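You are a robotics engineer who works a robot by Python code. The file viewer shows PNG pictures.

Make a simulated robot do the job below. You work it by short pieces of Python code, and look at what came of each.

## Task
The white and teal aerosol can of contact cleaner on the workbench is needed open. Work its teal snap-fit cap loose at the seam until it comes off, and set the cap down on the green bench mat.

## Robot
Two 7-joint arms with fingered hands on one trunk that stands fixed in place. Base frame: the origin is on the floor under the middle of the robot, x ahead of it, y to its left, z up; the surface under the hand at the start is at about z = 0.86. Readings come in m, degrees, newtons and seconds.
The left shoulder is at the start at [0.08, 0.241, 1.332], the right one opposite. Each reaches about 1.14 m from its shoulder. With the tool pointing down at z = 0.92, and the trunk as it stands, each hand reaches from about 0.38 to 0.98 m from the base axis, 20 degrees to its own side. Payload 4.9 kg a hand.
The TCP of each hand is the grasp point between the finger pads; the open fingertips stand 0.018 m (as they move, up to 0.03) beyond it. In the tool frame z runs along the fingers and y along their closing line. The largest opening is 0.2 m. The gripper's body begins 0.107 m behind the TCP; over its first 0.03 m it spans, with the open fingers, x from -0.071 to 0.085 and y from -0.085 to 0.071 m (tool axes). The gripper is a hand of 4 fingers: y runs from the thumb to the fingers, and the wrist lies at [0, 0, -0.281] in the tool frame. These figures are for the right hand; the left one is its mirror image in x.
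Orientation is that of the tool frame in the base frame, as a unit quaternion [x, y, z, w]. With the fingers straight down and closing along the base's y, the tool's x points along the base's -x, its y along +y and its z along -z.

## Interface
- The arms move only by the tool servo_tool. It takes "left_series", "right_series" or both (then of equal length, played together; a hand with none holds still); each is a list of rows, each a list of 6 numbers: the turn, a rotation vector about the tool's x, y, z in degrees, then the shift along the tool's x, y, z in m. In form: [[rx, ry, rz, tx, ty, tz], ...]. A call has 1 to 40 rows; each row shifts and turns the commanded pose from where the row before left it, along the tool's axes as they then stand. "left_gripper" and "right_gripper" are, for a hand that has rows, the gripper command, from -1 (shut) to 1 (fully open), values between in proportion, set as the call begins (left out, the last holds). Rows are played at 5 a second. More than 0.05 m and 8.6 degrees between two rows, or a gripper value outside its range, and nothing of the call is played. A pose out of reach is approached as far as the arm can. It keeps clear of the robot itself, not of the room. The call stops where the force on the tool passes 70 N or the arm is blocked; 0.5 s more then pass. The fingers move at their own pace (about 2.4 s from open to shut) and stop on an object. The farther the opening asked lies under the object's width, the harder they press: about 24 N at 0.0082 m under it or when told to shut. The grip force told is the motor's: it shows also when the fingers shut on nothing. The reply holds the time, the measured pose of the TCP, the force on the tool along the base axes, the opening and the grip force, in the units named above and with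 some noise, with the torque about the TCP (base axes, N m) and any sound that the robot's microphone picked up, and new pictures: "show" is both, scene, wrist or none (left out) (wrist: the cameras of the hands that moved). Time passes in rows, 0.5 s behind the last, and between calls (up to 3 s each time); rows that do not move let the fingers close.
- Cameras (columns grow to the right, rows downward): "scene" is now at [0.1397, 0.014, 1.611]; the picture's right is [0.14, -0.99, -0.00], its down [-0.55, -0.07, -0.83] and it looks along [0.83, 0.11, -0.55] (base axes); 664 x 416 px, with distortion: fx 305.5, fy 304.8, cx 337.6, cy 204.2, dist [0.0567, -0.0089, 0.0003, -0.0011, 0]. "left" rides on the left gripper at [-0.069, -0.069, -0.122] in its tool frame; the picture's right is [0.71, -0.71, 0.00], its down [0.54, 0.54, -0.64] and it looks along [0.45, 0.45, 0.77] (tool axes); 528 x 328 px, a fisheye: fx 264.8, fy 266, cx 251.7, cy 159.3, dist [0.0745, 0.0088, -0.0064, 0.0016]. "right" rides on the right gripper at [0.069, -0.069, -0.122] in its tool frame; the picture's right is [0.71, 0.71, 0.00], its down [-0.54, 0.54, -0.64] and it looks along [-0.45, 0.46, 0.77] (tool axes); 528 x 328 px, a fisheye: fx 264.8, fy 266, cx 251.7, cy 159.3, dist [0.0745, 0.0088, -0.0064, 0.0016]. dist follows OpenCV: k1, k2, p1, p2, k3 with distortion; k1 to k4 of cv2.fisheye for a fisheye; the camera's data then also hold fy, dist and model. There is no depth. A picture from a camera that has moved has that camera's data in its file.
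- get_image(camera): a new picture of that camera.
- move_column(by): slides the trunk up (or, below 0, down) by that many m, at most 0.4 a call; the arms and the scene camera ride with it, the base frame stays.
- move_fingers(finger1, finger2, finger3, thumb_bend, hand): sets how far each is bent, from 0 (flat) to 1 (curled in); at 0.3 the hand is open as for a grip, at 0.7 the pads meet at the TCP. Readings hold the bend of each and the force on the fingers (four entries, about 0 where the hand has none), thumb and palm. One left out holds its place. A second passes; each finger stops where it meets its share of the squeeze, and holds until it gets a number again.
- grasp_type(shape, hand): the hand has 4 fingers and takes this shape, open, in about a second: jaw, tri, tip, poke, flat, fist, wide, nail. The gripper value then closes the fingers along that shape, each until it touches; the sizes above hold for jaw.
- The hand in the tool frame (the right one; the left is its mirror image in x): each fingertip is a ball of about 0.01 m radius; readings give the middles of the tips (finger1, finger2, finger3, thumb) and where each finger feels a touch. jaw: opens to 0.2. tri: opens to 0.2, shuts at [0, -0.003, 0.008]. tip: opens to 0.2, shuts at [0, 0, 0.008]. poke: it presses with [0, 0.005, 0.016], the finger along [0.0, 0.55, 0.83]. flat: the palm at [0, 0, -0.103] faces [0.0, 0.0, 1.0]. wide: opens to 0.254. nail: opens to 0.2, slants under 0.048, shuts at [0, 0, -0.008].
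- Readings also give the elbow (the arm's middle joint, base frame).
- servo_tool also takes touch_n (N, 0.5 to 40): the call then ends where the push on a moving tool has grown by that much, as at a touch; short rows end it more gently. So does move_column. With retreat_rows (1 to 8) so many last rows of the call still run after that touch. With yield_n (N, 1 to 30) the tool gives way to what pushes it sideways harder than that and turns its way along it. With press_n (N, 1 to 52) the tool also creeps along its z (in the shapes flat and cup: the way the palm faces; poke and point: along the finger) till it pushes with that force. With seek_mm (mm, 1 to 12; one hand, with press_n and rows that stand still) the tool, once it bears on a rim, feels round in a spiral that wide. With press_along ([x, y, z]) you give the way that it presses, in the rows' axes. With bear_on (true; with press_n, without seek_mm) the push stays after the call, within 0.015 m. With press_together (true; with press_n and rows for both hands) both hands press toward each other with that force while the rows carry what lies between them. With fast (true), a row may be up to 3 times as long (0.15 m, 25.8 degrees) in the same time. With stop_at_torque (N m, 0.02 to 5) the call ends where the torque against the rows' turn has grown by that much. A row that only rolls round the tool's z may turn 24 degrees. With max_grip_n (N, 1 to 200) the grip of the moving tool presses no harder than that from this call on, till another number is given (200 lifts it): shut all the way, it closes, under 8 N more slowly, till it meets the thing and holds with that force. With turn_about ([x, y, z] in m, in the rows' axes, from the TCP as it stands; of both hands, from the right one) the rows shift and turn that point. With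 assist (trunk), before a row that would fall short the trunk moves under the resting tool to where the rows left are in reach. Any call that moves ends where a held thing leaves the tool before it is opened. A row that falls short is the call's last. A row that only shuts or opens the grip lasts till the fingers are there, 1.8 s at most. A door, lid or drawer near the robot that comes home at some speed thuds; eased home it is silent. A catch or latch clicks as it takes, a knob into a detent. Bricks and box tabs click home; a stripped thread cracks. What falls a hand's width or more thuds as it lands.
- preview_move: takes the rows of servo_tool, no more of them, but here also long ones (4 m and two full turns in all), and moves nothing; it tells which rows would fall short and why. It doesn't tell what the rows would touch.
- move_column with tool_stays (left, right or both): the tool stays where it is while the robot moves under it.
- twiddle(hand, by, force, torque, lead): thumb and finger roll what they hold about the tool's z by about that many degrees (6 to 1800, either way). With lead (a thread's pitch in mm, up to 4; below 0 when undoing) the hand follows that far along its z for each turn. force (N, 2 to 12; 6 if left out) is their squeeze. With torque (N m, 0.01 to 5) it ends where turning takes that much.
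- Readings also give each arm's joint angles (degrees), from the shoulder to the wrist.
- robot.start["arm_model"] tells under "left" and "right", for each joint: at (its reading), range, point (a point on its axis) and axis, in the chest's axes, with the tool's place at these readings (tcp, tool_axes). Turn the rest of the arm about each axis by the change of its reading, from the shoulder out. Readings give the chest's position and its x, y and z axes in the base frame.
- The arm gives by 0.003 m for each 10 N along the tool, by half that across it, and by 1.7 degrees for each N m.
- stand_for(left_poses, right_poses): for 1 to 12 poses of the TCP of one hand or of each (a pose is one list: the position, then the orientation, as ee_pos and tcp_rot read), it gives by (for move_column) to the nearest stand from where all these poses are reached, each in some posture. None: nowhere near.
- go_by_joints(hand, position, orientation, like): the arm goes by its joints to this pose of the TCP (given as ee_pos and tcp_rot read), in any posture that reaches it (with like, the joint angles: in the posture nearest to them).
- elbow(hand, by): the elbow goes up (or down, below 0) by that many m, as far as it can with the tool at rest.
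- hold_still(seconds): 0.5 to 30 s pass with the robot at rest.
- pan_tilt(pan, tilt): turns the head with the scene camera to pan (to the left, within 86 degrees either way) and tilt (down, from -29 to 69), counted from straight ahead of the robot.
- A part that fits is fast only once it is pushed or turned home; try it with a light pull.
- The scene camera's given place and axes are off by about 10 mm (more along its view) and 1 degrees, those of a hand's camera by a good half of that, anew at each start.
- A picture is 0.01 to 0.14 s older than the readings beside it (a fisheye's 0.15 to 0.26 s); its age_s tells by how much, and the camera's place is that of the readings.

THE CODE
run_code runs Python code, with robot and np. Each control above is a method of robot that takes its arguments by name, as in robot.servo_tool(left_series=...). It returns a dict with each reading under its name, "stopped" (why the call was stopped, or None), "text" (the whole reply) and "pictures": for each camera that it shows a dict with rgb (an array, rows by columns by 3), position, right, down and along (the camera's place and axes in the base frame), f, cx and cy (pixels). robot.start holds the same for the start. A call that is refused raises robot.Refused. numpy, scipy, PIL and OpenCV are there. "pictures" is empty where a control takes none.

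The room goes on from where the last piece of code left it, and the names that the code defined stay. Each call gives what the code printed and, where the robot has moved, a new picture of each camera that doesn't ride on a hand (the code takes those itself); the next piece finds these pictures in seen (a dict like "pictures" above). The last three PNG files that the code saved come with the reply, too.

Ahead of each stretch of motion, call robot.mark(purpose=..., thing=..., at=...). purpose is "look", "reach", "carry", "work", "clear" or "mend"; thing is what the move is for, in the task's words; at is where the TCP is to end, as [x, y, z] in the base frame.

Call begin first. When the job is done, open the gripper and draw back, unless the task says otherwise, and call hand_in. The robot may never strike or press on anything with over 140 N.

Request:
begin()

```text
The code runs in /workdir/runs/start0.
time_s: 0.0
left_ee_pos: [0.5599, 0.5435, 1.2446]
left_tcp_rot: [-0.001, 1.0, 0.0, -0.001]
left_wrist_force: [0.7, 0.3, -1.3]
left_wrist_torque: [0.0, 0.0, 0.06]
left_gripper_width: 0.1999
left_grasp_force: 0.1
left_shape: jaw
left_bend: [0.3, 0.3, 0.3, 0.3]
left_finger forces: [0.1, 0.0, 0.0, 0.0, 0.0, 0.1]
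left_fingertips: [[-0.1092, 0.0002, 0.0082], [-0.0001, 0.1101, 0.0078], [0.1097, -0.0003, 0.0077], [0.0001, -0.1096, 0.0083]]
left_joint angles: [-13.7, 89.7, 64.0, 104.2, -96.3, -115.3, -1.9]
left_elbow: [0.5233, 0.1677, 1.3495]
right_ee_pos: [0.7697, -0.144, 1.1992]
right_tcp_rot: [0.0, 1.0, 0.0, 0.0]
right_wrist_force: [0.6, -0.6, -0.1]
right_wrist_torque: [-0.02, 0.05, 0.0]
right_gripper_width: 0.2002
right_grasp_force: 0.0
right_shape: jaw
right_bend: [0.3, 0.3, 0.3, 0.3]
right_finger forces: [0.0, 0.1, 0.1, 0.0, 0.1, 0.0]
right_fingertips: [[0.1092, -0.0006, 0.0074], [0.0002, 0.1083, 0.0079], [-0.1085, -0.0002, 0.0075], [0.0002, -0.1098, 0.008]]
right_joint angles: [27.0, 85.1, -63.2, 81.6, 80.2, -115.5, -38.9]
right_elbow: [0.4947, -0.411, 1.3117]
trunk travel left (down, up): [-0.35, 0.49]
chest position: [0.0071, -0.0007, 1.3322]
chest axes: [[1.0, 0.0, -0.0056], [0.0, 1.0, -0.0001], [0.0056, 0.0001, 1.0]]
head pan, tilt: [7.8, 33.1]
at 0 s; pictures: scene
```

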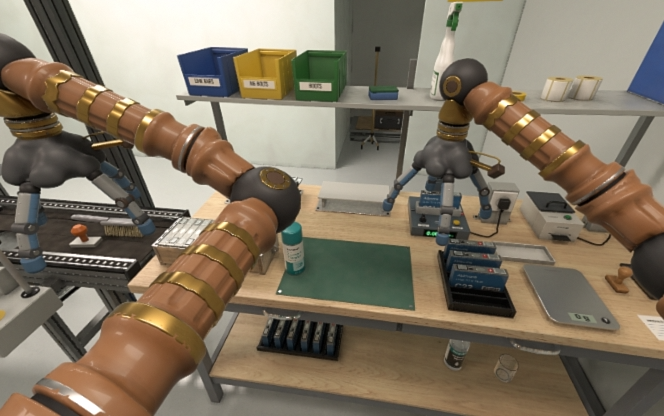

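```python
import numpy as np, cv2
from PIL import Image
s=robot.start
for k,v in s.items():
    if k not in('pictures','text'): print(k,v)
print(s['pictures'].keys())
ims={}
for c in ['scene','left','right']:
    r=robot.get_image(camera=c)
    print(r.keys())
    p=r['pictures'][c]
    ims[c]=p
    print({k:v for k,v in p.items() if k!='rgb'})
    im=Image.fromarray(p['rgb'])
    im.resize((im.width*2,im.height*2),Image.LANCZOS).save(c+'.png')
```

```text
stopped None
time_s 0.0
left_ee_pos [0.5599, 0.5435, 1.2446]
left_tcp_rot [-0.001, 1.0, 0.0, -0.001]
left_wrist_force [0.7, 0.3, -1.3]
left_wrist_torque [0.0, 0.0, 0.06]
left_gripper_width 0.1999
left_grasp_force 0.1
left_shape jaw
left_bend [0.3, 0.3, 0.3, 0.3]
left_finger forces [0.1, 0.0, 0.0, 0.0, 0.0, 0.1]
left_fingertips [[-0.1092, 0.0002, 0.0082], [-0.0001, 0.1101, 0.0078], [0.1097, -0.0003, 0.0077], [0.0001, -0.1096, 0.0083]]
left_joint angles [-13.7, 89.7, 64.0, 104.2, -96.3, -115.3, -1.9]
left_elbow [0.5233, 0.1677, 1.3495]
right_ee_pos [0.7697, -0.144, 1.1992]
right_tcp_rot [0.0, 1.0, 0.0, 0.0]
right_wrist_force [0.6, -0.6, -0.1]
right_wrist_torque [-0.02, 0.05, 0.0]
right_gripper_width 0.2002
right_grasp_force 0.0
right_shape jaw
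right_bend [0.3, 0.3, 0.3, 0.3]
right_finger forces [0.0, 0.1, 0.1, 0.0, 0.1, 0.0]
right_fingertips [[0.1092, -0.0006, 0.0074], [0.0002, 0.1083, 0.0079], [-0.1085, -0.0002, 0.0075], [0.0002, -0.1098, 0.008]]
right_joint angles [27.0, 85.1, -63.2, 81.6, 80.2, -115.5, -38.9]
right_elbow [0.4947, -0.411, 1.3117]
trunk travel left (down, up) [-0.35, 0.49]
chest position [0.0071, -0.0007, 1.3322]
chest axes [[1.0, 0.0, -0.0056], [0.0, 1.0, -0.0001], [0.0056, 0.0001, 1.0]]
head pan, tilt [7.8, 33.1]
arm_model {'left': {'at': [-13.66, 89.71, 63.99, 104.25, -96.26, -115.27, -1.91], 'range': [[-107.0, 107.0], [-66.0, 124.0], [-147.0, 147.0], [2.0, 147.0], [-164.0, 164.0], [-115.0, 115.0], [-172.0, 172.0]], 'point': [[0.0719, 0.2408, 0.1109], [0.0725, 0.2408, 0.0006], [0.2029, 0.2091, 0.0006], [0.5159, 0.1713, 0.0189], [0.5525, 0.2902, 0.0797], [0.5431, 0.5439, 0.1994], [0.5438, 0.5439, 0.1294]], 'axis': [[-0.0056, -0.0001, 1.0], [-0.2361, -0.9717, -0.0014], [-0.9717, 0.2361, -0.0003], [-0.1041, -0.4274, 0.898], [0.0338, -0.904, -0.4263], [0.9994, 0.0326, 0.01], [-0.01, 0.0004, 1.0]], 'slides': [False, False, False, False, False, False, False], 'tcp': [0.5459, 0.5438, -0.0813], 'tool_axes': [[-0.9999, 0.0007, -0.01], [0.0007, 1.0, -0.0003], [0.01, -0.0004, -1.0]]}, 'right': {'at': [26.98, 85.14, -63.16, 81.59, 80.17, -115.5, -38.86], 'range': [[-107.0, 107.0], [-66.0, 124.0], [-147.0, 147.0], [2.0, 147.0], [-164.0, 164.0], [-115.0, 115.0], [-172.0, 172.0]], 'point': [[0.0719, -0.2411, 0.1108], [0.0725, -0.2411, 0.0005], [0.1917, -0.3017, -0.0102], [0.4879, -0.411, -0.0165], [0.5958, -0.3413, 0.0351], [0.7535, -0.1439, 0.1575], [0.7542, -0.144, 0.0875]], 'axis': [[0.0056, 0.0001, -1.0], [-0.4536, -0.8912, -0.0027], [0.8885, -0.452, -0.0799], [-0.1424, -0.4368, 0.8882], [0.5616, 0.7032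, 0.4359], [0.7788, -0.6272, 0.0085], [0.0104, -0.0006, -0.9999]], 'slides': [False, False, False, False, False, False, False], 'tcp': [0.7564, -0.1441, -0.1232], 'tool_axes': [[-0.9999, -0.0003, -0.0104], [-0.0002, 1.0, -0.0006], [0.0104, -0.0006, -0.9999]]}}
dict_keys(['scene', 'right', 'left'])
dict_keys(['stopped', 'text', 'taken', 'pictures'])
{'position': array([0.1397, 0.014 , 1.611 ]), 'right': array([ 1.354e-01, -9.908e-01, -6.000e-04]), 'down': array([-0.5458, -0.074 , -0.8347]), 'along': array([ 0.8269,  0.1134, -0.5508]), 'f': 305.5, 'cx': 337.6, 'cy': 204.2, 'fy': 304.8, 'dist': array([ 0.0567, -0.0089,  0.0003, -0.0011,  0.    ]), 'model': 'radial', 'age_s': 0.03}
dict_keys(['stopped', 'text', 'taken', 'pictures'])
{'position': array([0.6285, 0.4758, 1.3665]), 'right': array([-0.7063, -0.7079,  0.0022]), 'down': array([-0.5418,  0.5426,  0.642 ]), 'along': array([-0.4556,  0.4523, -0.7667]), 'f': 264.8, 'cx': 251.7, 'cy': 159.3, 'fy': 266.0, 'dist': array([ 0.0745,  0.0088, -0.0064,  0.0016]), 'model': 'fisheye', 'age_s': 0.247}
dict_keys(['stopped', 'text', 'taken', 'pictures'])
{'position': array([ 0.7011, -0.2134,  1.3224]), 'right': array([-0.7071,  0.7071,  0.    ]), 'down': array([0.5428, 0.5427, 0.6409]), 'along': array([ 0.4533,  0.4532, -0.7676]), 'f': 264.8, 'cx': 251.7, 'cy': 159.3, 'fy': 266.0, 'dist': array([ 0.0745,  0.0088, -0.0064,  0.0016]), 'model': 'fisheye', 'age_s': 0.23}
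at 0 s; pictures: scene.png, left.png, right.png
```

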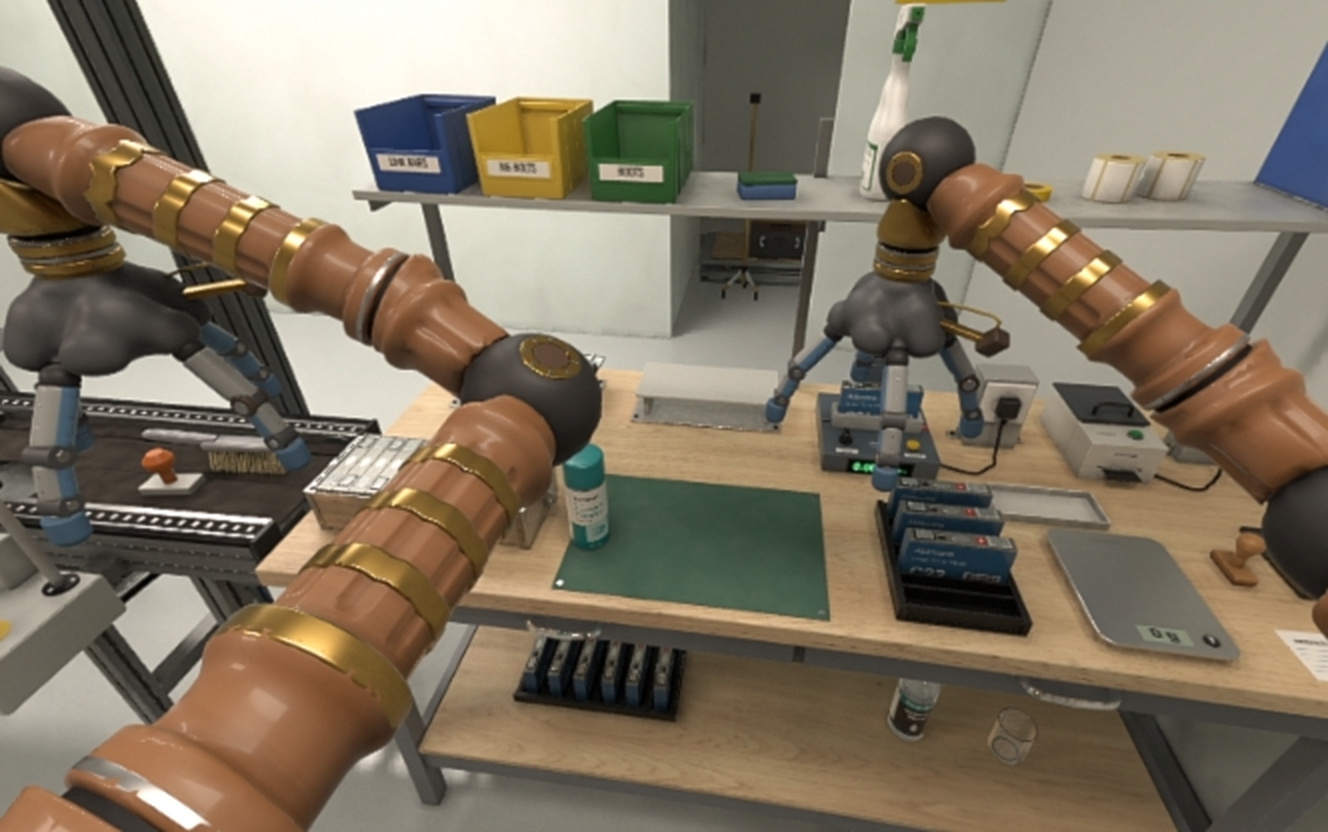

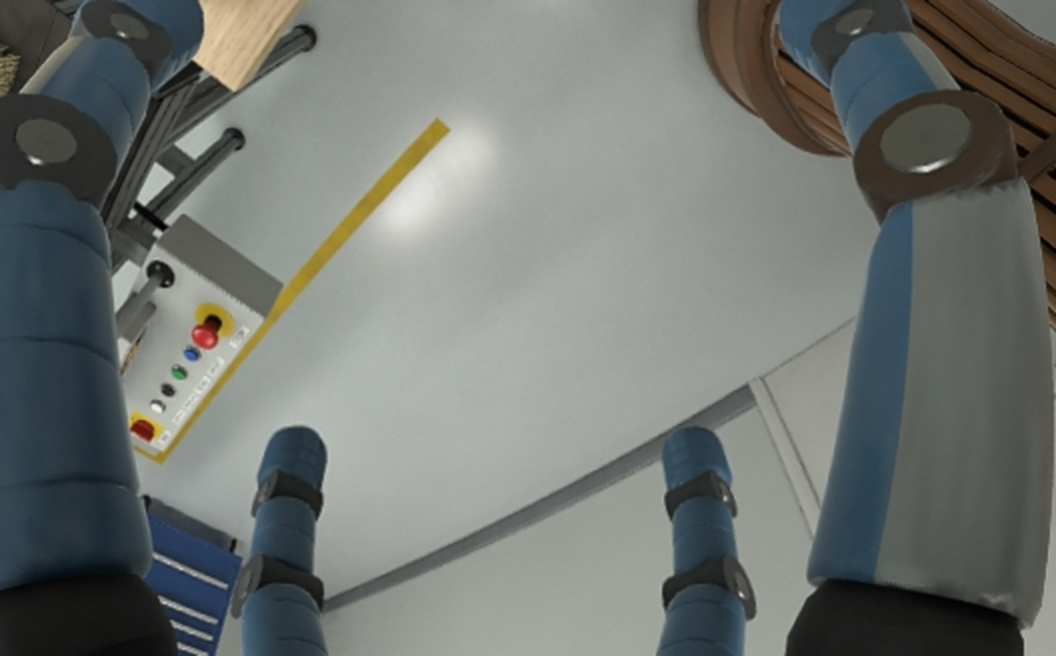

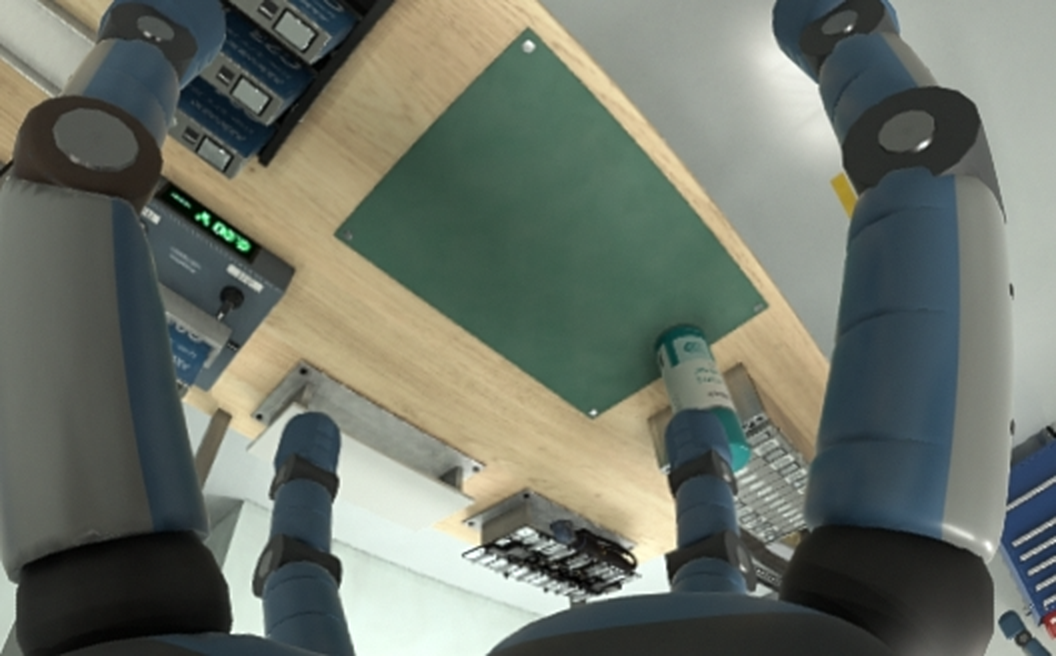

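```python
from scipy.spatial.transform import Rotation as Rot
def ray(p,u,v):
    K=np.array([[p['f'],0,p['cx']],[0,p.get('fy',p['f']),p['cy']],[0,0,1.]])
    pt=np.array([[[u,v]]],float)
    if p['model']=='fisheye':
        xd=(u-p['cx'])/p['f']; yd=(v-p['cy'])/p['fy']
        td=np.hypot(xd,yd); k=p['dist']; t=td
        for i in range(30):
            f=t*(1+k[0]*t**2+k[1]*t**4+k[2]*t**6+k[3]*t**8)-td
            df=1+3*k[0]*t**2+5*k[1]*t**4+7*k[2]*t**6+9*k[3]*t**8
            t-=f/df
        s=np.sin(t)/max(td,1e-9)
        d=np.array([xd*s,yd*s,np.cos(t)])
    else:
        x,y=cv2.undistortPoints(pt,K,np.array(p['dist']))[0,0]
        d=np.array([x,y,1.])
    w=d[0]*np.array(p['right'])+d[1]*np.array(p['down'])+d[2]*np.array(p['along'])
    return w/np.linalg.norm(w)
def onz(p,u,v,z):
    d=ray(p,u,v); o=np.array(p['position']); return o+d*(z-o[2])/d[2]
def proj(p,X):
    X=np.atleast_2d(X)-np.array(p['position'])
    c=np.stack([X@np.array(p['right']),X@np.array(p['down']),X@np.array(p['along'])],1)
    k=p['dist']
    if p['model']=='fisheye':
        r=np.hypot(c[:,0],c[:,1]); t=np.arctan2(r,c[:,2])
        td=t*(1+k[0]*t**2+k[1]*t**4+k[2]*t**6+k[3]*t**8)
        return np.stack([p['f']*td*c[:,0]/r+p['cx'],p['fy']*td*c[:,1]/r+p['cy']],1)
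    K=np.array([[p['f'],0,p['cx']],[0,p['fy'],p['cy']],[0,0,1.]])
    return cv2.projectPoints(c,np.zeros(3),np.zeros(3),K,np.array(k))[0][:,0]
def tri(obs):
    A=np.zeros((3,3));b=np.zeros(3)
    for p,u,v in obs:
        d=ray(p,u,v);M=np.eye(3)-np.outer(d,d);A+=M;b+=M@np.array(p['position'])
    X=np.linalg.solve(A,b)
    return X,[np.round(proj(p,X)[0]-[u,v],1) for p,u,v in obs]
def crop(p,x0,y0,x1,y1,sc,name,grid=10):
    rgb=p['rgb'] if isinstance(p,dict) else p
    im=np.array(Image.fromarray(rgb[y0:y1,x0:x1]).resize(((x1-x0)*sc,(y1-y0)*sc),Image.BICUBIC)).copy()
    if grid:
        for x in range((x0//grid+1)*grid,x1,grid):
            X=int((x-x0+.5)*sc); cv2.line(im,(X,0),(X,8),(255,255,0),1); cv2.putText(im,str(x),(X-12,20),0,.35,(255,255,0),1)
        for y in range((y0//grid+1)*grid,y1,grid):
            Y=int((y-y0+.5)*sc); cv2.line(im,(0,Y),(8,Y),(255,255,0),1); cv2.putText(im,str(y),(10,Y+4),0,.35,(255,255,0),1)
    if name: Image.fromarray(im).save(name)
    return im
def avg(cam,n=8):
    acc=[]
    for i in range(n):
        p=robot.get_image(camera=cam)['pictures'][cam]; acc.append(p['rgb'].astype(float))
    p=dict(p); p['rgb']=np.clip(np.mean(acc,0),0,255).astype(np.uint8); return p
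S0=avg('scene');R0=avg('right')
crop(S0,240,195,340,305,9,'a.png')
crop(R0,300,130,430,290,6,'b.png')
for (a,b) in [((414.5,308.5),(264.5,13.5)),((410,247),(167,117.5)),((277,294),(383.5,153))]:
    print(tri([(S0,*a),(R0,*b)]))
```

```text
(array([ 0.74269443, -0.13729789,  0.86043326]), [array([3. , 1.9]), array([1.9, 5.4])])
(array([ 1.03161885, -0.13854925,  0.84630607]), [array([0.8, 0.8]), array([0.3, 1.9])])
(array([0.74280558, 0.28171852, 0.85434775]), [array([1., 2.]), array([0. , 2.7])])
at 0 s; pictures: a.png, b.png
```

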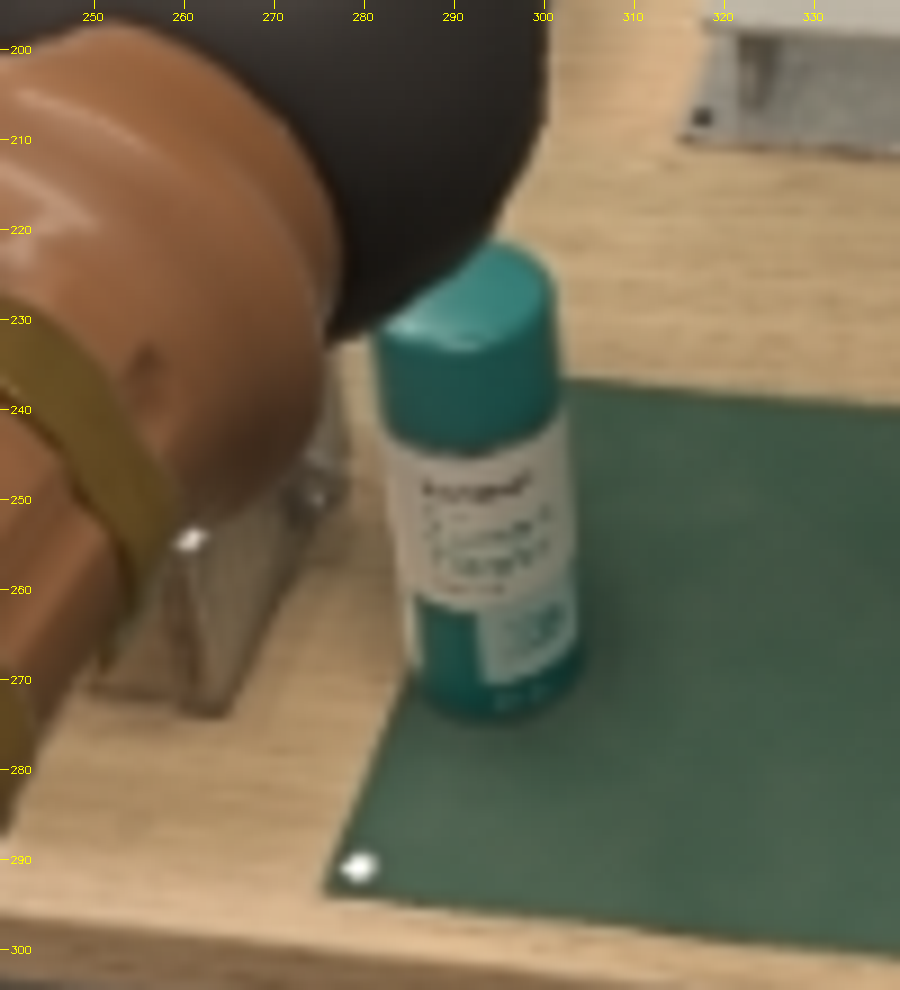

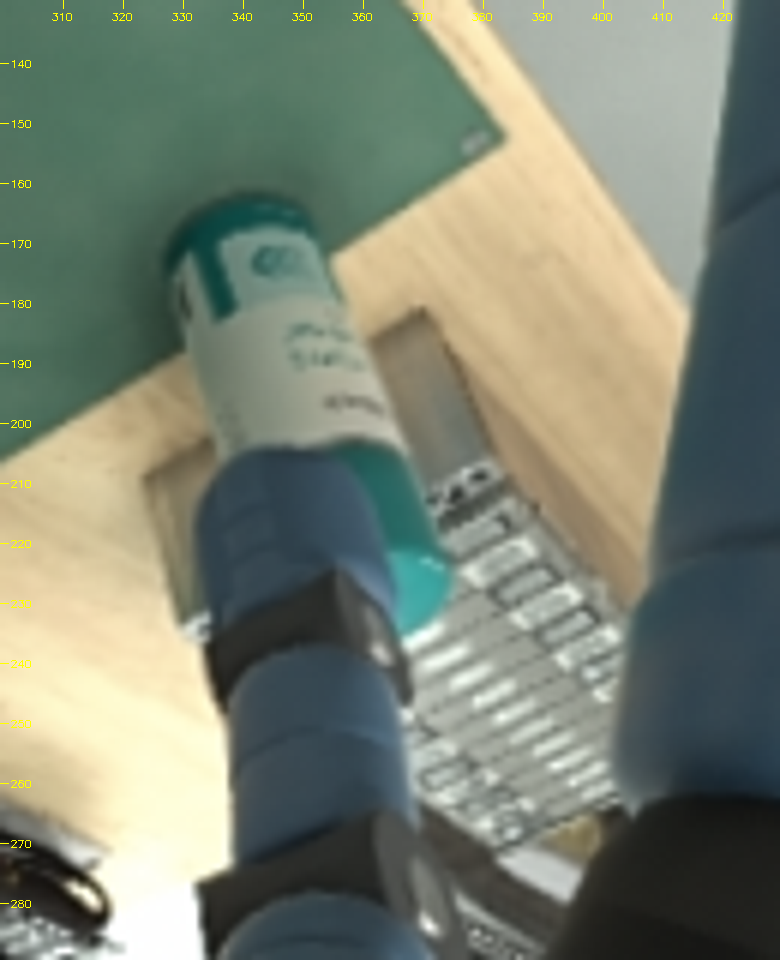

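```python
def T(r,h):
    return np.array(r[h+'_ee_pos']),Rot.from_quat(r[h+'_tcp_rot'])
im=np.array(Image.fromarray(S0['rgb']).resize((664*3,416*3),Image.BICUBIC)).copy()
for h in ['left','right']:
    P,Rr=T(s,h)
    tips=P+Rr.apply(s[h+'_fingertips'])
    for uv in proj(S0,np.vstack([tips,s[h+'_elbow'],P+Rr.apply([0,0,-.281])])):
        print(h,uv)
        cv2.circle(im,tuple(int((x+.5)*3) for x in uv),3,(255,0,0),-1)
Image.fromarray(im[300:950,:1100]).save('a.png')
Image.fromarray(im[100:950,1000:]).save('b.png')
for z in [0.86,0.865]:
    print(onz(S0,294,275,z),onz(S0,304.7,267,z),onz(S0,285,268,z))
    print(onz(R0,339,162,z),onz(R0,326.5,173,z),onz(R0,352,165,z))
    print('mat',[np.round(onz(S0,*a,z),3) for a in [(414.5,308.5),(410,247),(275.7,293.8)]])
    print('matR',[np.round(onz(R0,*a,z),3) for a in [(264.5,13.5),(167,117.5),(383.5,153),(297,209)]])
    print('fix',np.round(onz(S0,264.5,274,z),3),np.round(onz(S0,278.3,249,z),3),np.round(onz(R0,370.5,181,z),3),np.round(onz(R0,323.5,209,z),3))
```

```text
left [136.30797151 197.46600768]
left [ 43.55805329 222.4455375 ]
left [ 42.83355877 267.36921026]
left [151.41577572 231.27837397]
left [273.45349089 202.62744929]
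left [ 4.77003014 64.20071056]
right [446.50476814 241.12431221]
right [392.83664014 208.39795432]
right [433.34618246 188.82334875]
right [487.8270355  215.53931944]
right [706.9823514  273.12907419]
right [468.12402167  84.1008551 ]
[0.82787358 0.25329674 0.86      ] [0.86801306 0.2266675  0.86      ] [0.85483067 0.29147285 0.86      ]
[0.83424305 0.21122365 0.86      ] [0.87611847 0.21874633 0.86      ] [0.81599244 0.2429512  0.86      ]
mat [array([ 0.748, -0.129,  0.86 ]), array([ 1.02 , -0.133,  0.86 ]), array([0.745, 0.289, 0.86 ])]
matR [array([ 0.739, -0.146,  0.86 ]), array([ 1.019, -0.144,  0.86 ]), array([0.739, 0.268, 0.86 ]), array([1.011, 0.273, 0.86 ])]
fix [0.82  0.351 0.86 ] [0.944 0.342 0.86 ] [0.808 0.329 0.86 ] [0.96  0.328 0.86 ]
[0.82329186 0.25170355 0.865     ] [0.86316411 0.2252516  0.865     ] [0.85006948 0.2896255  0.865     ]
[0.83280335 0.20663214 0.865     ] [0.87422596 0.21407347 0.865     ] [0.81475009 0.23801661 0.865     ]
mat [array([ 0.744, -0.128,  0.865]), array([ 1.014, -0.132,  0.865]), array([0.741, 0.287, 0.865])]
matR [array([ 0.738, -0.147,  0.865]), array([ 1.015, -0.145,  0.865]), array([0.738, 0.263, 0.865]), array([1.008, 0.268, 0.865])]
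fix [0.815 0.348 0.865] [0.939 0.34  0.865] [0.807 0.323 0.865] [0.957 0.322 0.865]
at 0 s; pictures: a.png, b.png
```

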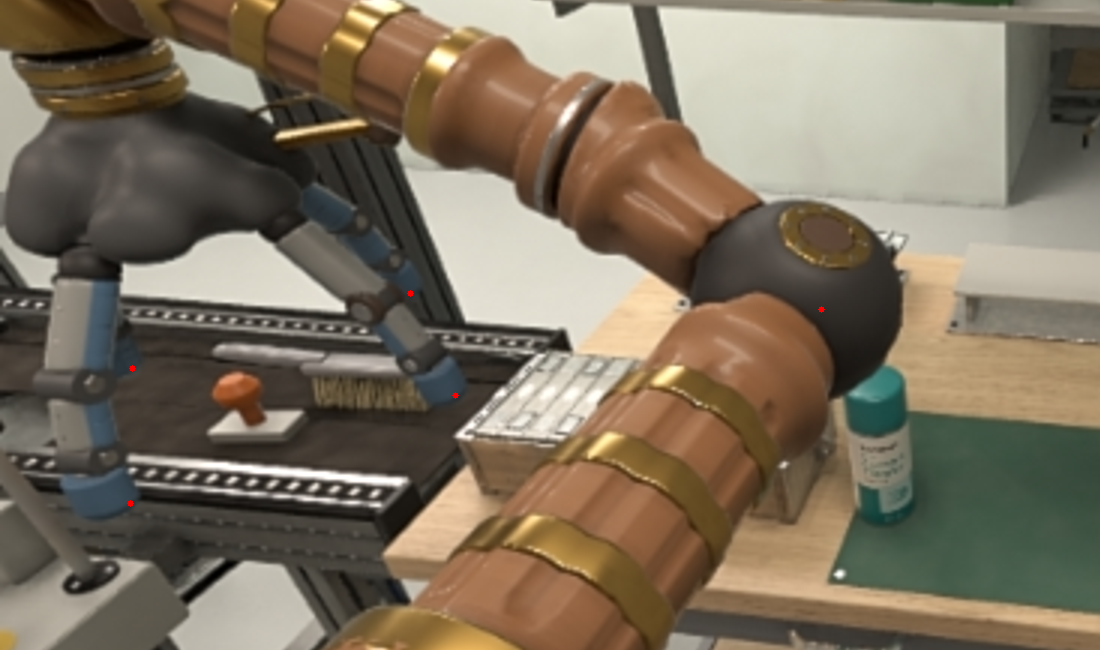

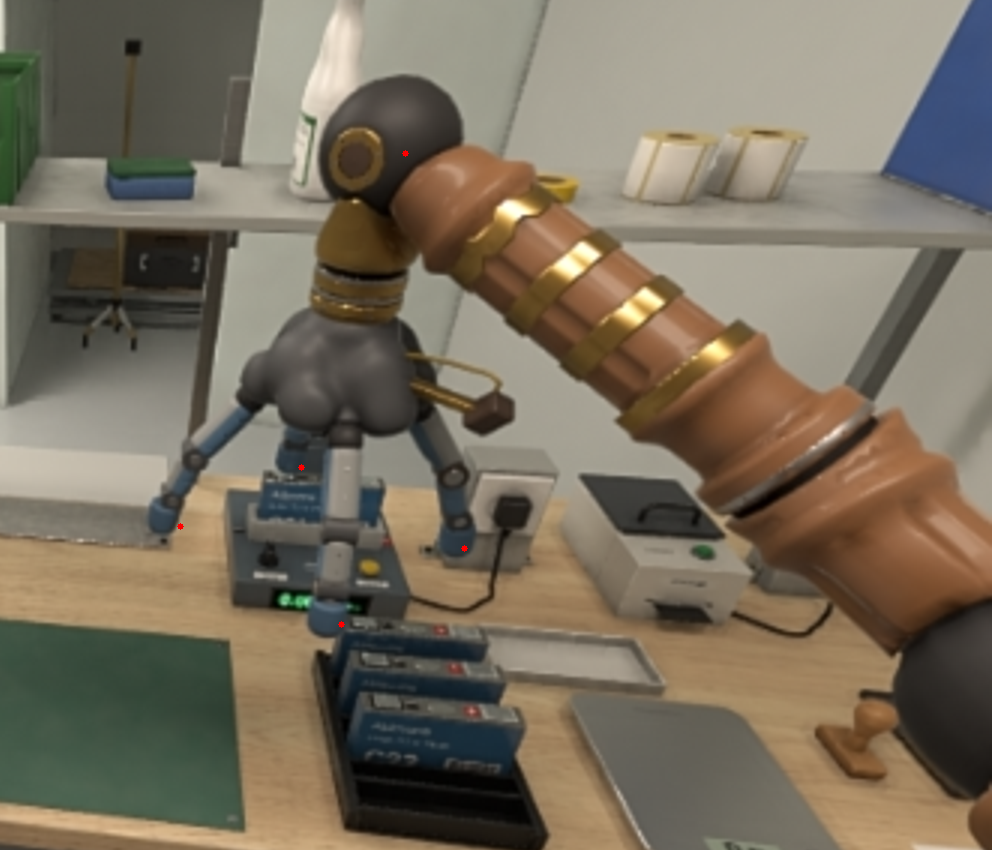

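```python
a=crop(S0,370,170,510,320,7,'a.png')
b=crop(R0,150,0,400,230,5,'b.png')
c=crop(S0,260,160,430,310,6,'c.png')
```

```text
at 0 s; pictures: a.png, b.png, c.png
```

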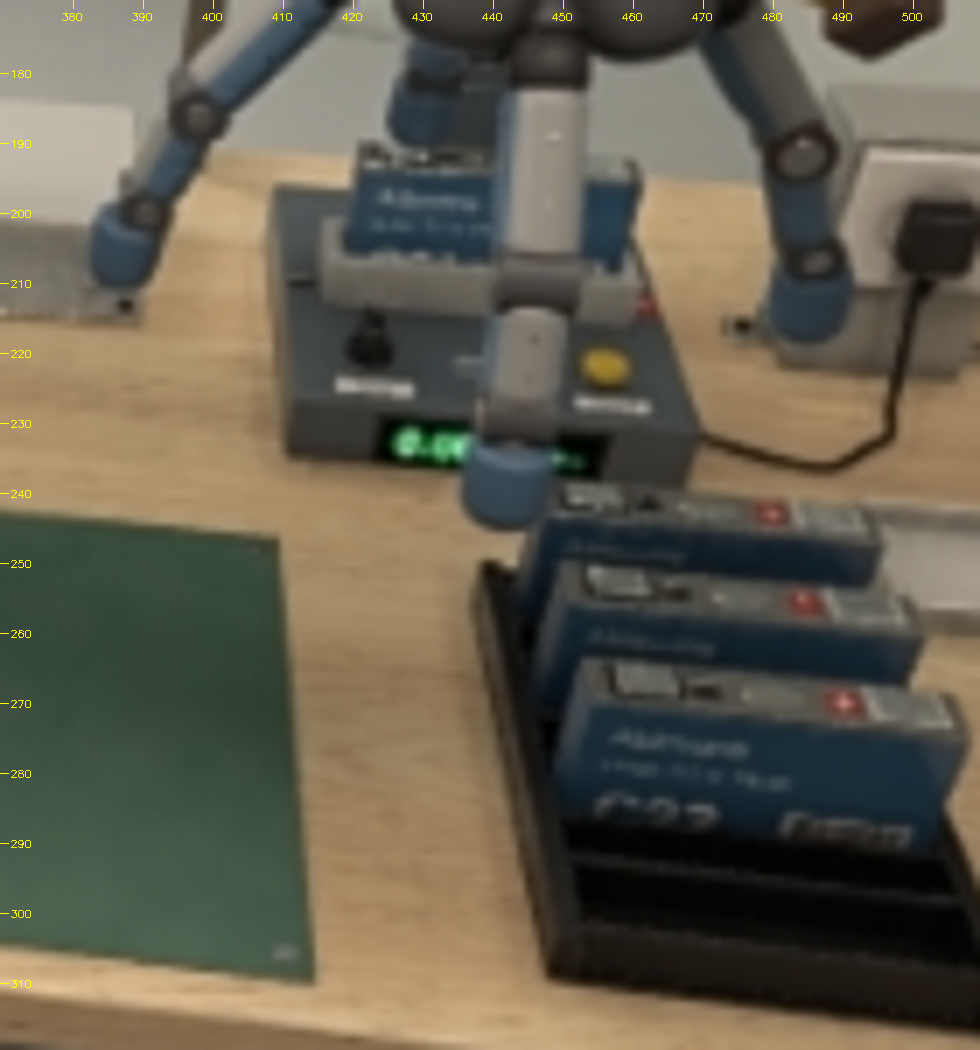

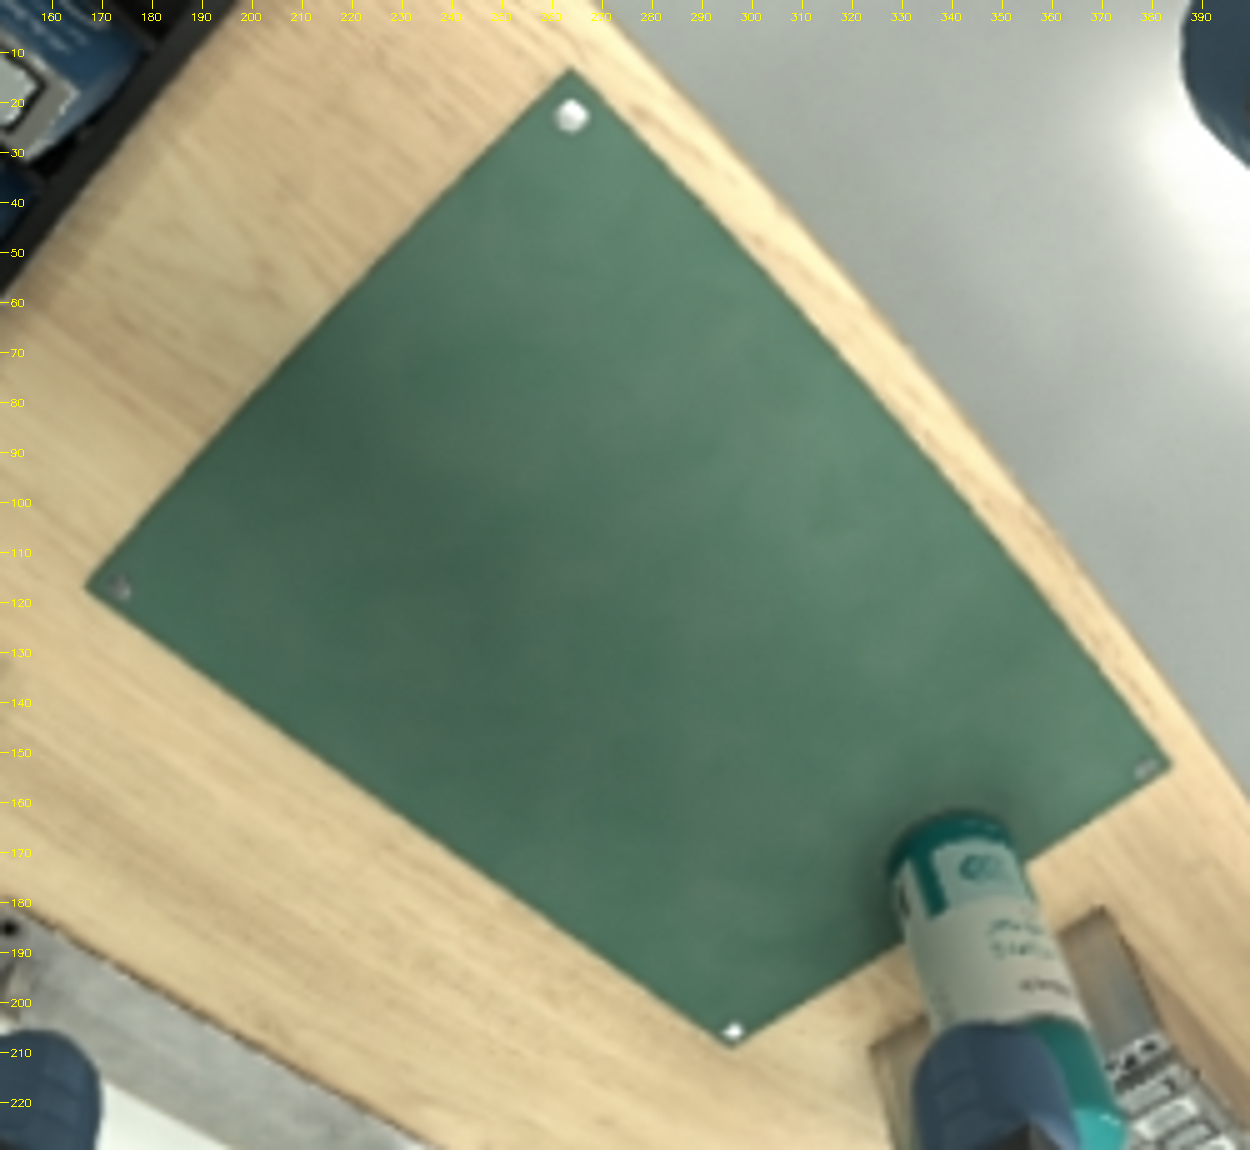

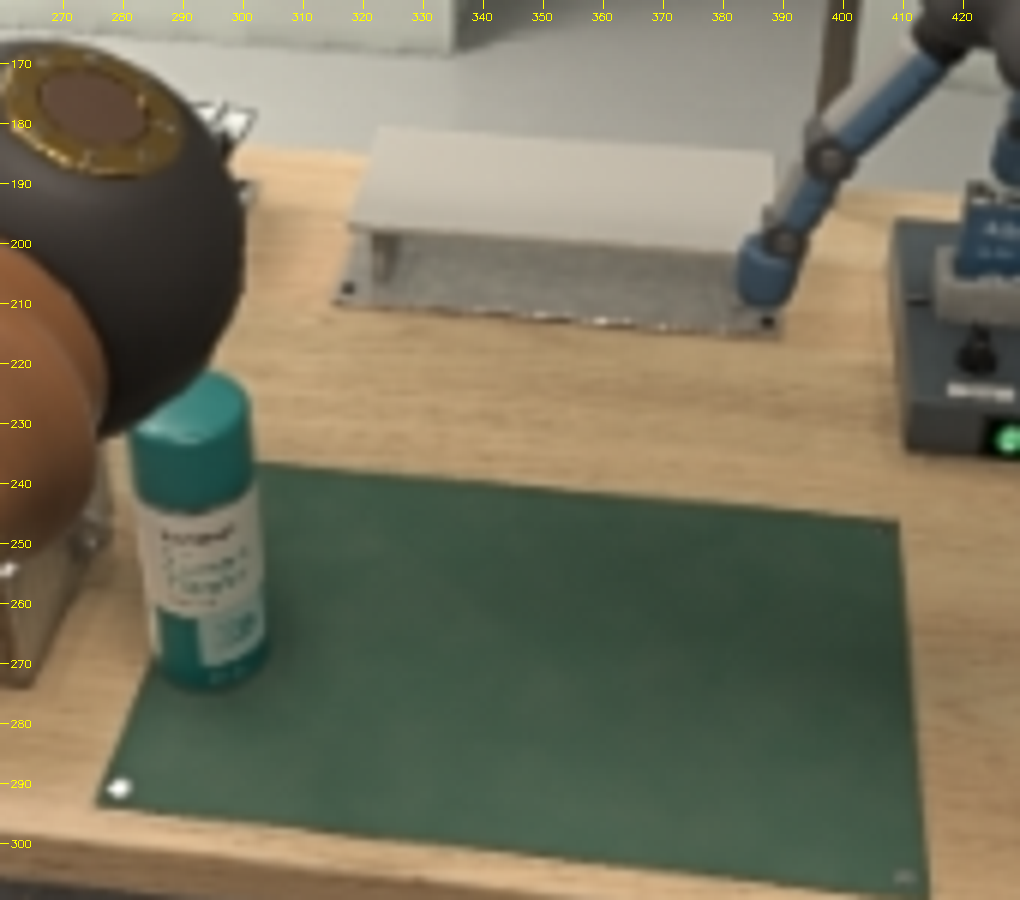

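```python
from scipy.optimize import least_squares
def adj(p,x):
    q=dict(p); A=np.array([p['right'],p['down'],p['along']]).T
    U,_,Vt=np.linalg.svd(A);A=U@Vt
    B=A@Rot.from_rotvec(x[:3]).as_matrix()
    q['right'],q['down'],q['along']=B.T; q['position']=np.array(p['position'])+A@x[3:6]; return q
corS=[(414.4,309.7),(409.3,246.5),(275.6,293.8),None]
corR=[(263.8,12.8),(166.3,117),(384,152.6),(296,209.3)]
Pr,Rr=T(s,'right');Pl,Rl=T(s,'left')
tipsR=Pr+Rr.apply(np.array(s['right_fingertips'])+[0,0,-.003]);tipsL=Pl+Rl.apply(np.array(s['left_fingertips'])+[0,0,-.003])
known=[(tipsR[0],(442,239)),(tipsR[1],(387,205.3)),(tipsR[2],(430,185.3)),(tipsR[3],(485,212.6)),(Pr+Rr.apply([0,0,-.281]),(463.5,80.5)),(tipsL[3],(147,127+100-0.5)),(tipsL[2],(32.5,264.5))]
def res(x):
    Sx=adj(S0,x[:6]);Rx=adj(R0,x[6:12]);z=x[12];pts=x[13:21].reshape(4,2)
    r=[x[:3]/np.radians(.8),x[3:6]/np.array([.007,.007,.012]),x[6:9]/np.radians(.45),x[9:12]/.005,[(z-.862)/.004]]
    for i in range(4):
        X=[*pts[i],z]
        if corS[i]: r.append((proj(Sx,X)[0]-corS[i])/.4)
        r.append((proj(Rx,X)[0]-corR[i])/.4)
    for X,uv in known: r.append((proj(Sx,X)[0]-uv)/1.5)
    # rectangle
    r.append((pts[0]+pts[3]-pts[1]-pts[2])/.001); r.append([(pts[1]-pts[0])@(pts[2]-pts[0])/.0003])
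    return np.concatenate(r)
x0=np.r_[np.zeros(12),.862,.74,-.14,1.02,-.14,.74,.28,1.02,.28]
o=least_squares(res,x0);x=o.x
print(np.degrees(x[:3]),x[3:6],np.degrees(x[6:9]),x[9:12],x[12:],np.round(o.fun,1))
eS=x[:6].copy();eR=x[6:12].copy();zt=x[12]
Sx=adj(S0,eS);Rx=adj(R0,eR)
def circ(c,r,z,n=180):
    t=np.linspace(0,2*np.pi,n);return np.c_[c[0]+r*np.cos(t),c[1]+r*np.sin(t),np.full(n,z)]
def dcirc(p,uv,c,r,z):
    return np.min(np.linalg.norm(proj(p,circ(c,r,z,1500))-uv,axis=1))
def dside(p,uv,c,r):
    d=ray(p,*uv)[:2];d/=np.linalg.norm(d);v=np.array(c)-p['position'][:2]
    return (abs(d[0]*v[1]-d[1]*v[0])-r)*300/np.linalg.norm(v)
def res2(y):
    c=y[:2];r=y[2];zs=y[3];ztop=y[4];o=[]
    for uv in [(282.6,243),(284.6,262),(302.3,239),(303.9,260)]: o.append(dside(Sx,uv,c,r))
    for uv in [(329.5,184),(335,200),(356,176),(364.5,196)]: o.append(dside(Rx,uv,c,r))
    o+= [dcirc(Sx,(294,275),c,r,zt),dcirc(Rx,(341,161.5),c,r,zt),dcirc(Sx,(291,245),c,r,zs),dcirc(Rx,(360,203),c,r,zs),dcirc(Sx,(291,233.6),c,r-.002,ztop),dcirc(Sx,(295,221.3),c,r-.002,ztop),dcirc(Rx,(367,235),c,r-.002,ztop),dcirc(Rx,(366,221),c,r-.002,ztop)]
    return o
o=least_squares(res2,[.85,.245,.03,.98,1.02],diff_step=1e-4);print(o.x,np.round(o.fun,1))
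y=o.x
def overlay(p,box,sc,curves,name):
    im=crop(p,*box,sc,None)
    for cu in curves:
        for uv in proj(p,cu):
            cv2.circle(im,(int((uv[0]-box[0]+.5)*sc),int((uv[1]-box[1]+.5)*sc)),1,(255,0,0),-1)
    Image.fromarray(im).save(name)
cv=[circ(y[:2],y[2],z,60) for z in (zt,y[3],y[4])]
overlay(Sx,(260,205,330,290),10,cv,'a.png');overlay(Rx,(310,150,400,250),8,cv,'b.png')
print('fix',np.round(onz(Sx,264.5,274,zt),3),np.round(onz(Sx,278.3,249,zt),3),np.round(onz(Rx,370.5,181,zt),3),np.round(onz(Rx,323.5,209,zt),3))
```

```text
[-0.2915722   0.24723834 -0.11769645] [0.00684095 0.00146745 0.00204498] [-0.01896798  0.1697602   0.70725671] [0.0029799  0.00145059 0.00463019] [ 0.86210263  0.73660095 -0.13993242  1.01213724 -0.14077855  0.73786723
  0.27469059  1.01322674  0.27409501] [-0.4  0.3 -0.1  1.   0.2  0.2 -0.   0.4  1.6  0.6  0.3  0.9  0.   0.8
  0.3  0.   0.5 -0.8 -0.4  0.  -0.5 -0.  -0.1  0.4  0.1 -0.3 -0.1  0.1
 -0.7  1.3  0.  -0.1  0.4 -0.7 -0.   0.2  0.7 -1.6  0.6  0.7 -0.7 -0.2
  0.3 -0. ]
[0.84973868 0.24287062 0.03177665 0.99110949 1.03436759] [-0.5 -0.1 -0.3 -0.3  0.5 -0.3  0.2  0.4  0.2  0.2  0.1  0.1  0.1  0.4
  0.3  0.1]
fix [0.811 0.335 0.862] [0.933 0.326 0.862] [0.809 0.335 0.862] [0.96  0.332 0.862]
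at 0 s; pictures: a.png, b.png
```

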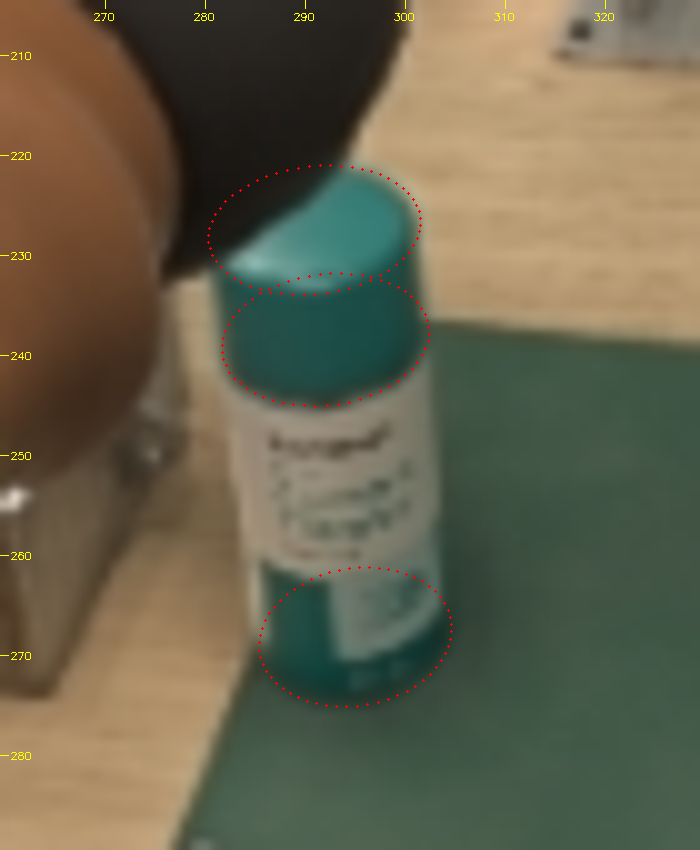

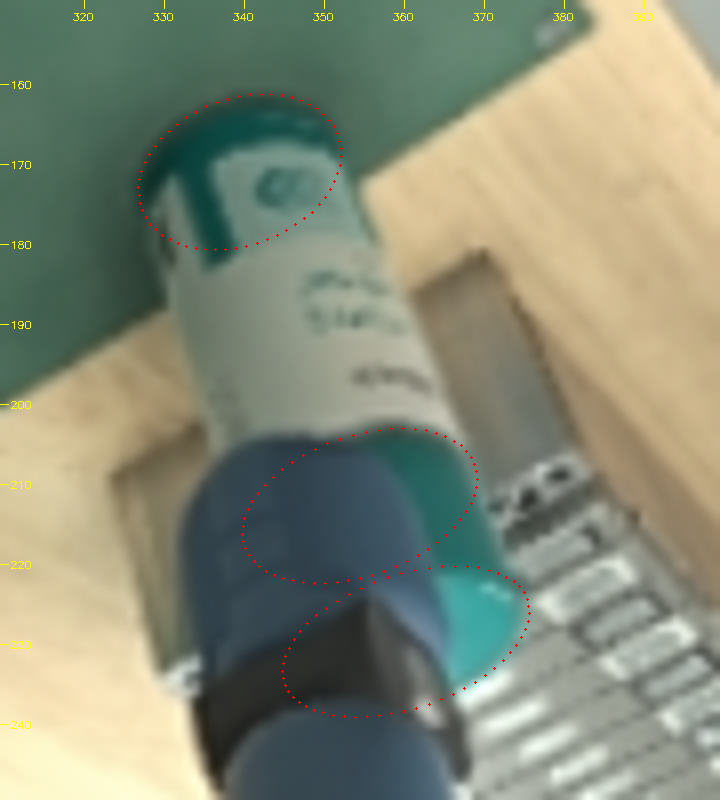

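```python
CAN=np.array([0.850,0.243]);RC=.031
crop(S0,380,130,520,250,8,'a.png')
def onplane(p,u,v,P,n):
    d=ray(p,u,v);o=p['position'];return o+d*((P-o)@n)/(d@n)
for nm,uv in [('f2 base',(417,166)),('pip',(398,186)),('dip',(390.5,200)),('tip',(387,205.3)),('end',(386.5,210.5)),('th pip',(484.5,191.5)),('th dip',(486.5,207)),('th tip',(485,212.6))]:
    print(nm,np.round(Rr.inv().apply(onplane(Sx,*uv,Pr,Rr.apply([1,0,0]))-Pr),4))

def side_R(az,tilt,camside):
    az,tilt=np.radians([az,tilt])
    z=np.array([np.cos(az)*np.cos(tilt),np.sin(az)*np.cos(tilt),-np.sin(tilt)])
    l=np.array([-np.sin(az),np.cos(az),0]);u=np.cross(z,l)
    c={'L':l,'R':-l,'U':u}[camside]   # direction of (1,-1,0)/sqrt2
    w=np.cross(z,c)                    # (1,1,0)/sqrt2
    return Rot.from_matrix(np.c_[(c+w)/2**.5,(w-c)/2**.5,z])
def down_R(yaw): return Rot.from_euler('z',yaw,degrees=True)*Rot.from_quat([0,1,0,0])
def rows_from(P0,R0_,poses):
    rows=[]
    for P,R in poses:
        rows.append([*np.degrees((R0_.inv()*R).as_rotvec()),*R0_.inv().apply(P-P0)]);P0,R0_=P,R
    return [[float(v) for v in r] for r in rows]
def ease(n):
    t=np.arange(1,n+1)/n;return t-np.sin(2*np.pi*t)/(2*np.pi)*.6
def path(P0,Ra,ctrl,Rb,n,rend=1.0):
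    pts=np.array([P0,*ctrl]);out=[];rv=(Ra.inv()*Rb).as_rotvec()
    for t in ease(n):
        q=pts.copy()
        while len(q)>1:q=q[:-1]*(1-t)+q[1:]*t
        out.append((q[0],Ra*Rot.from_rotvec(rv*min(1,t/rend))))
    return out
for cs in 'LR':
    Rg=side_R(45,10,cs);zz=Rg.apply([0,0,1]);G=np.r_[CAN,.936]
    pre=G-.10*zz
    print(cs,np.degrees((Rr.inv()*Rg).magnitude()))
    ps=path(Pr,Rr,[np.array([.74,.03,1.12]),pre],Rg,22)+[(G,Rg)]
    print(robot.preview_move(right_series=rows_from(Pr,Rr,ps))['text'])
for yw in (-45,45):
    ps=path(Pl,Rl,[np.array([.78,.36,1.24]),np.r_[CAN,1.13]],down_R(yw),22)+[(np.r_[CAN,1.018],down_R(yw))]
    print(robot.preview_move(left_series=rows_from(Pl,Rl,ps))['text'])
```

```text
f2 base [-0.      0.0576 -0.1046]
pip [ 0.      0.0928 -0.0506]
dip [ 0.      0.1061 -0.0106]
tip [0.     0.1129 0.0054]
end [0.     0.1127 0.0208]
th pip [ 0.     -0.0967 -0.0514]
th dip [ 0.     -0.1114 -0.0108]
th tip [ 0.     -0.1122  0.0049]
L 114.40449733788564
every row is in reach
right fingertips at the last pose, as now bent (base frame): [[0.809, 0.312, 1.012], [0.918, 0.203, 1.012], [0.899, 0.184, 0.86], [0.79, 0.294, 0.859]]
R 114.40449733788563
every row is in reach
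right fingertips at the last pose, as now bent (base frame): [[0.899, 0.185, 0.86], [0.79, 0.294, 0.86], [0.809, 0.313, 1.012], [0.919, 0.203, 1.013]]
every row is in reach
left fingertips at the last pose, as now bent (base frame): [[0.925, 0.164, 1.012], [0.926, 0.32, 1.011], [0.77, 0.32, 1.011], [0.77, 0.165, 1.011]]
every row is in reach
left fingertips at the last pose, as now bent (base frame): [[0.927, 0.32, 1.011], [0.771, 0.321, 1.011], [0.771, 0.165, 1.011], [0.926, 0.165, 1.011]]
at 0 s; pictures: scene, a.png
```

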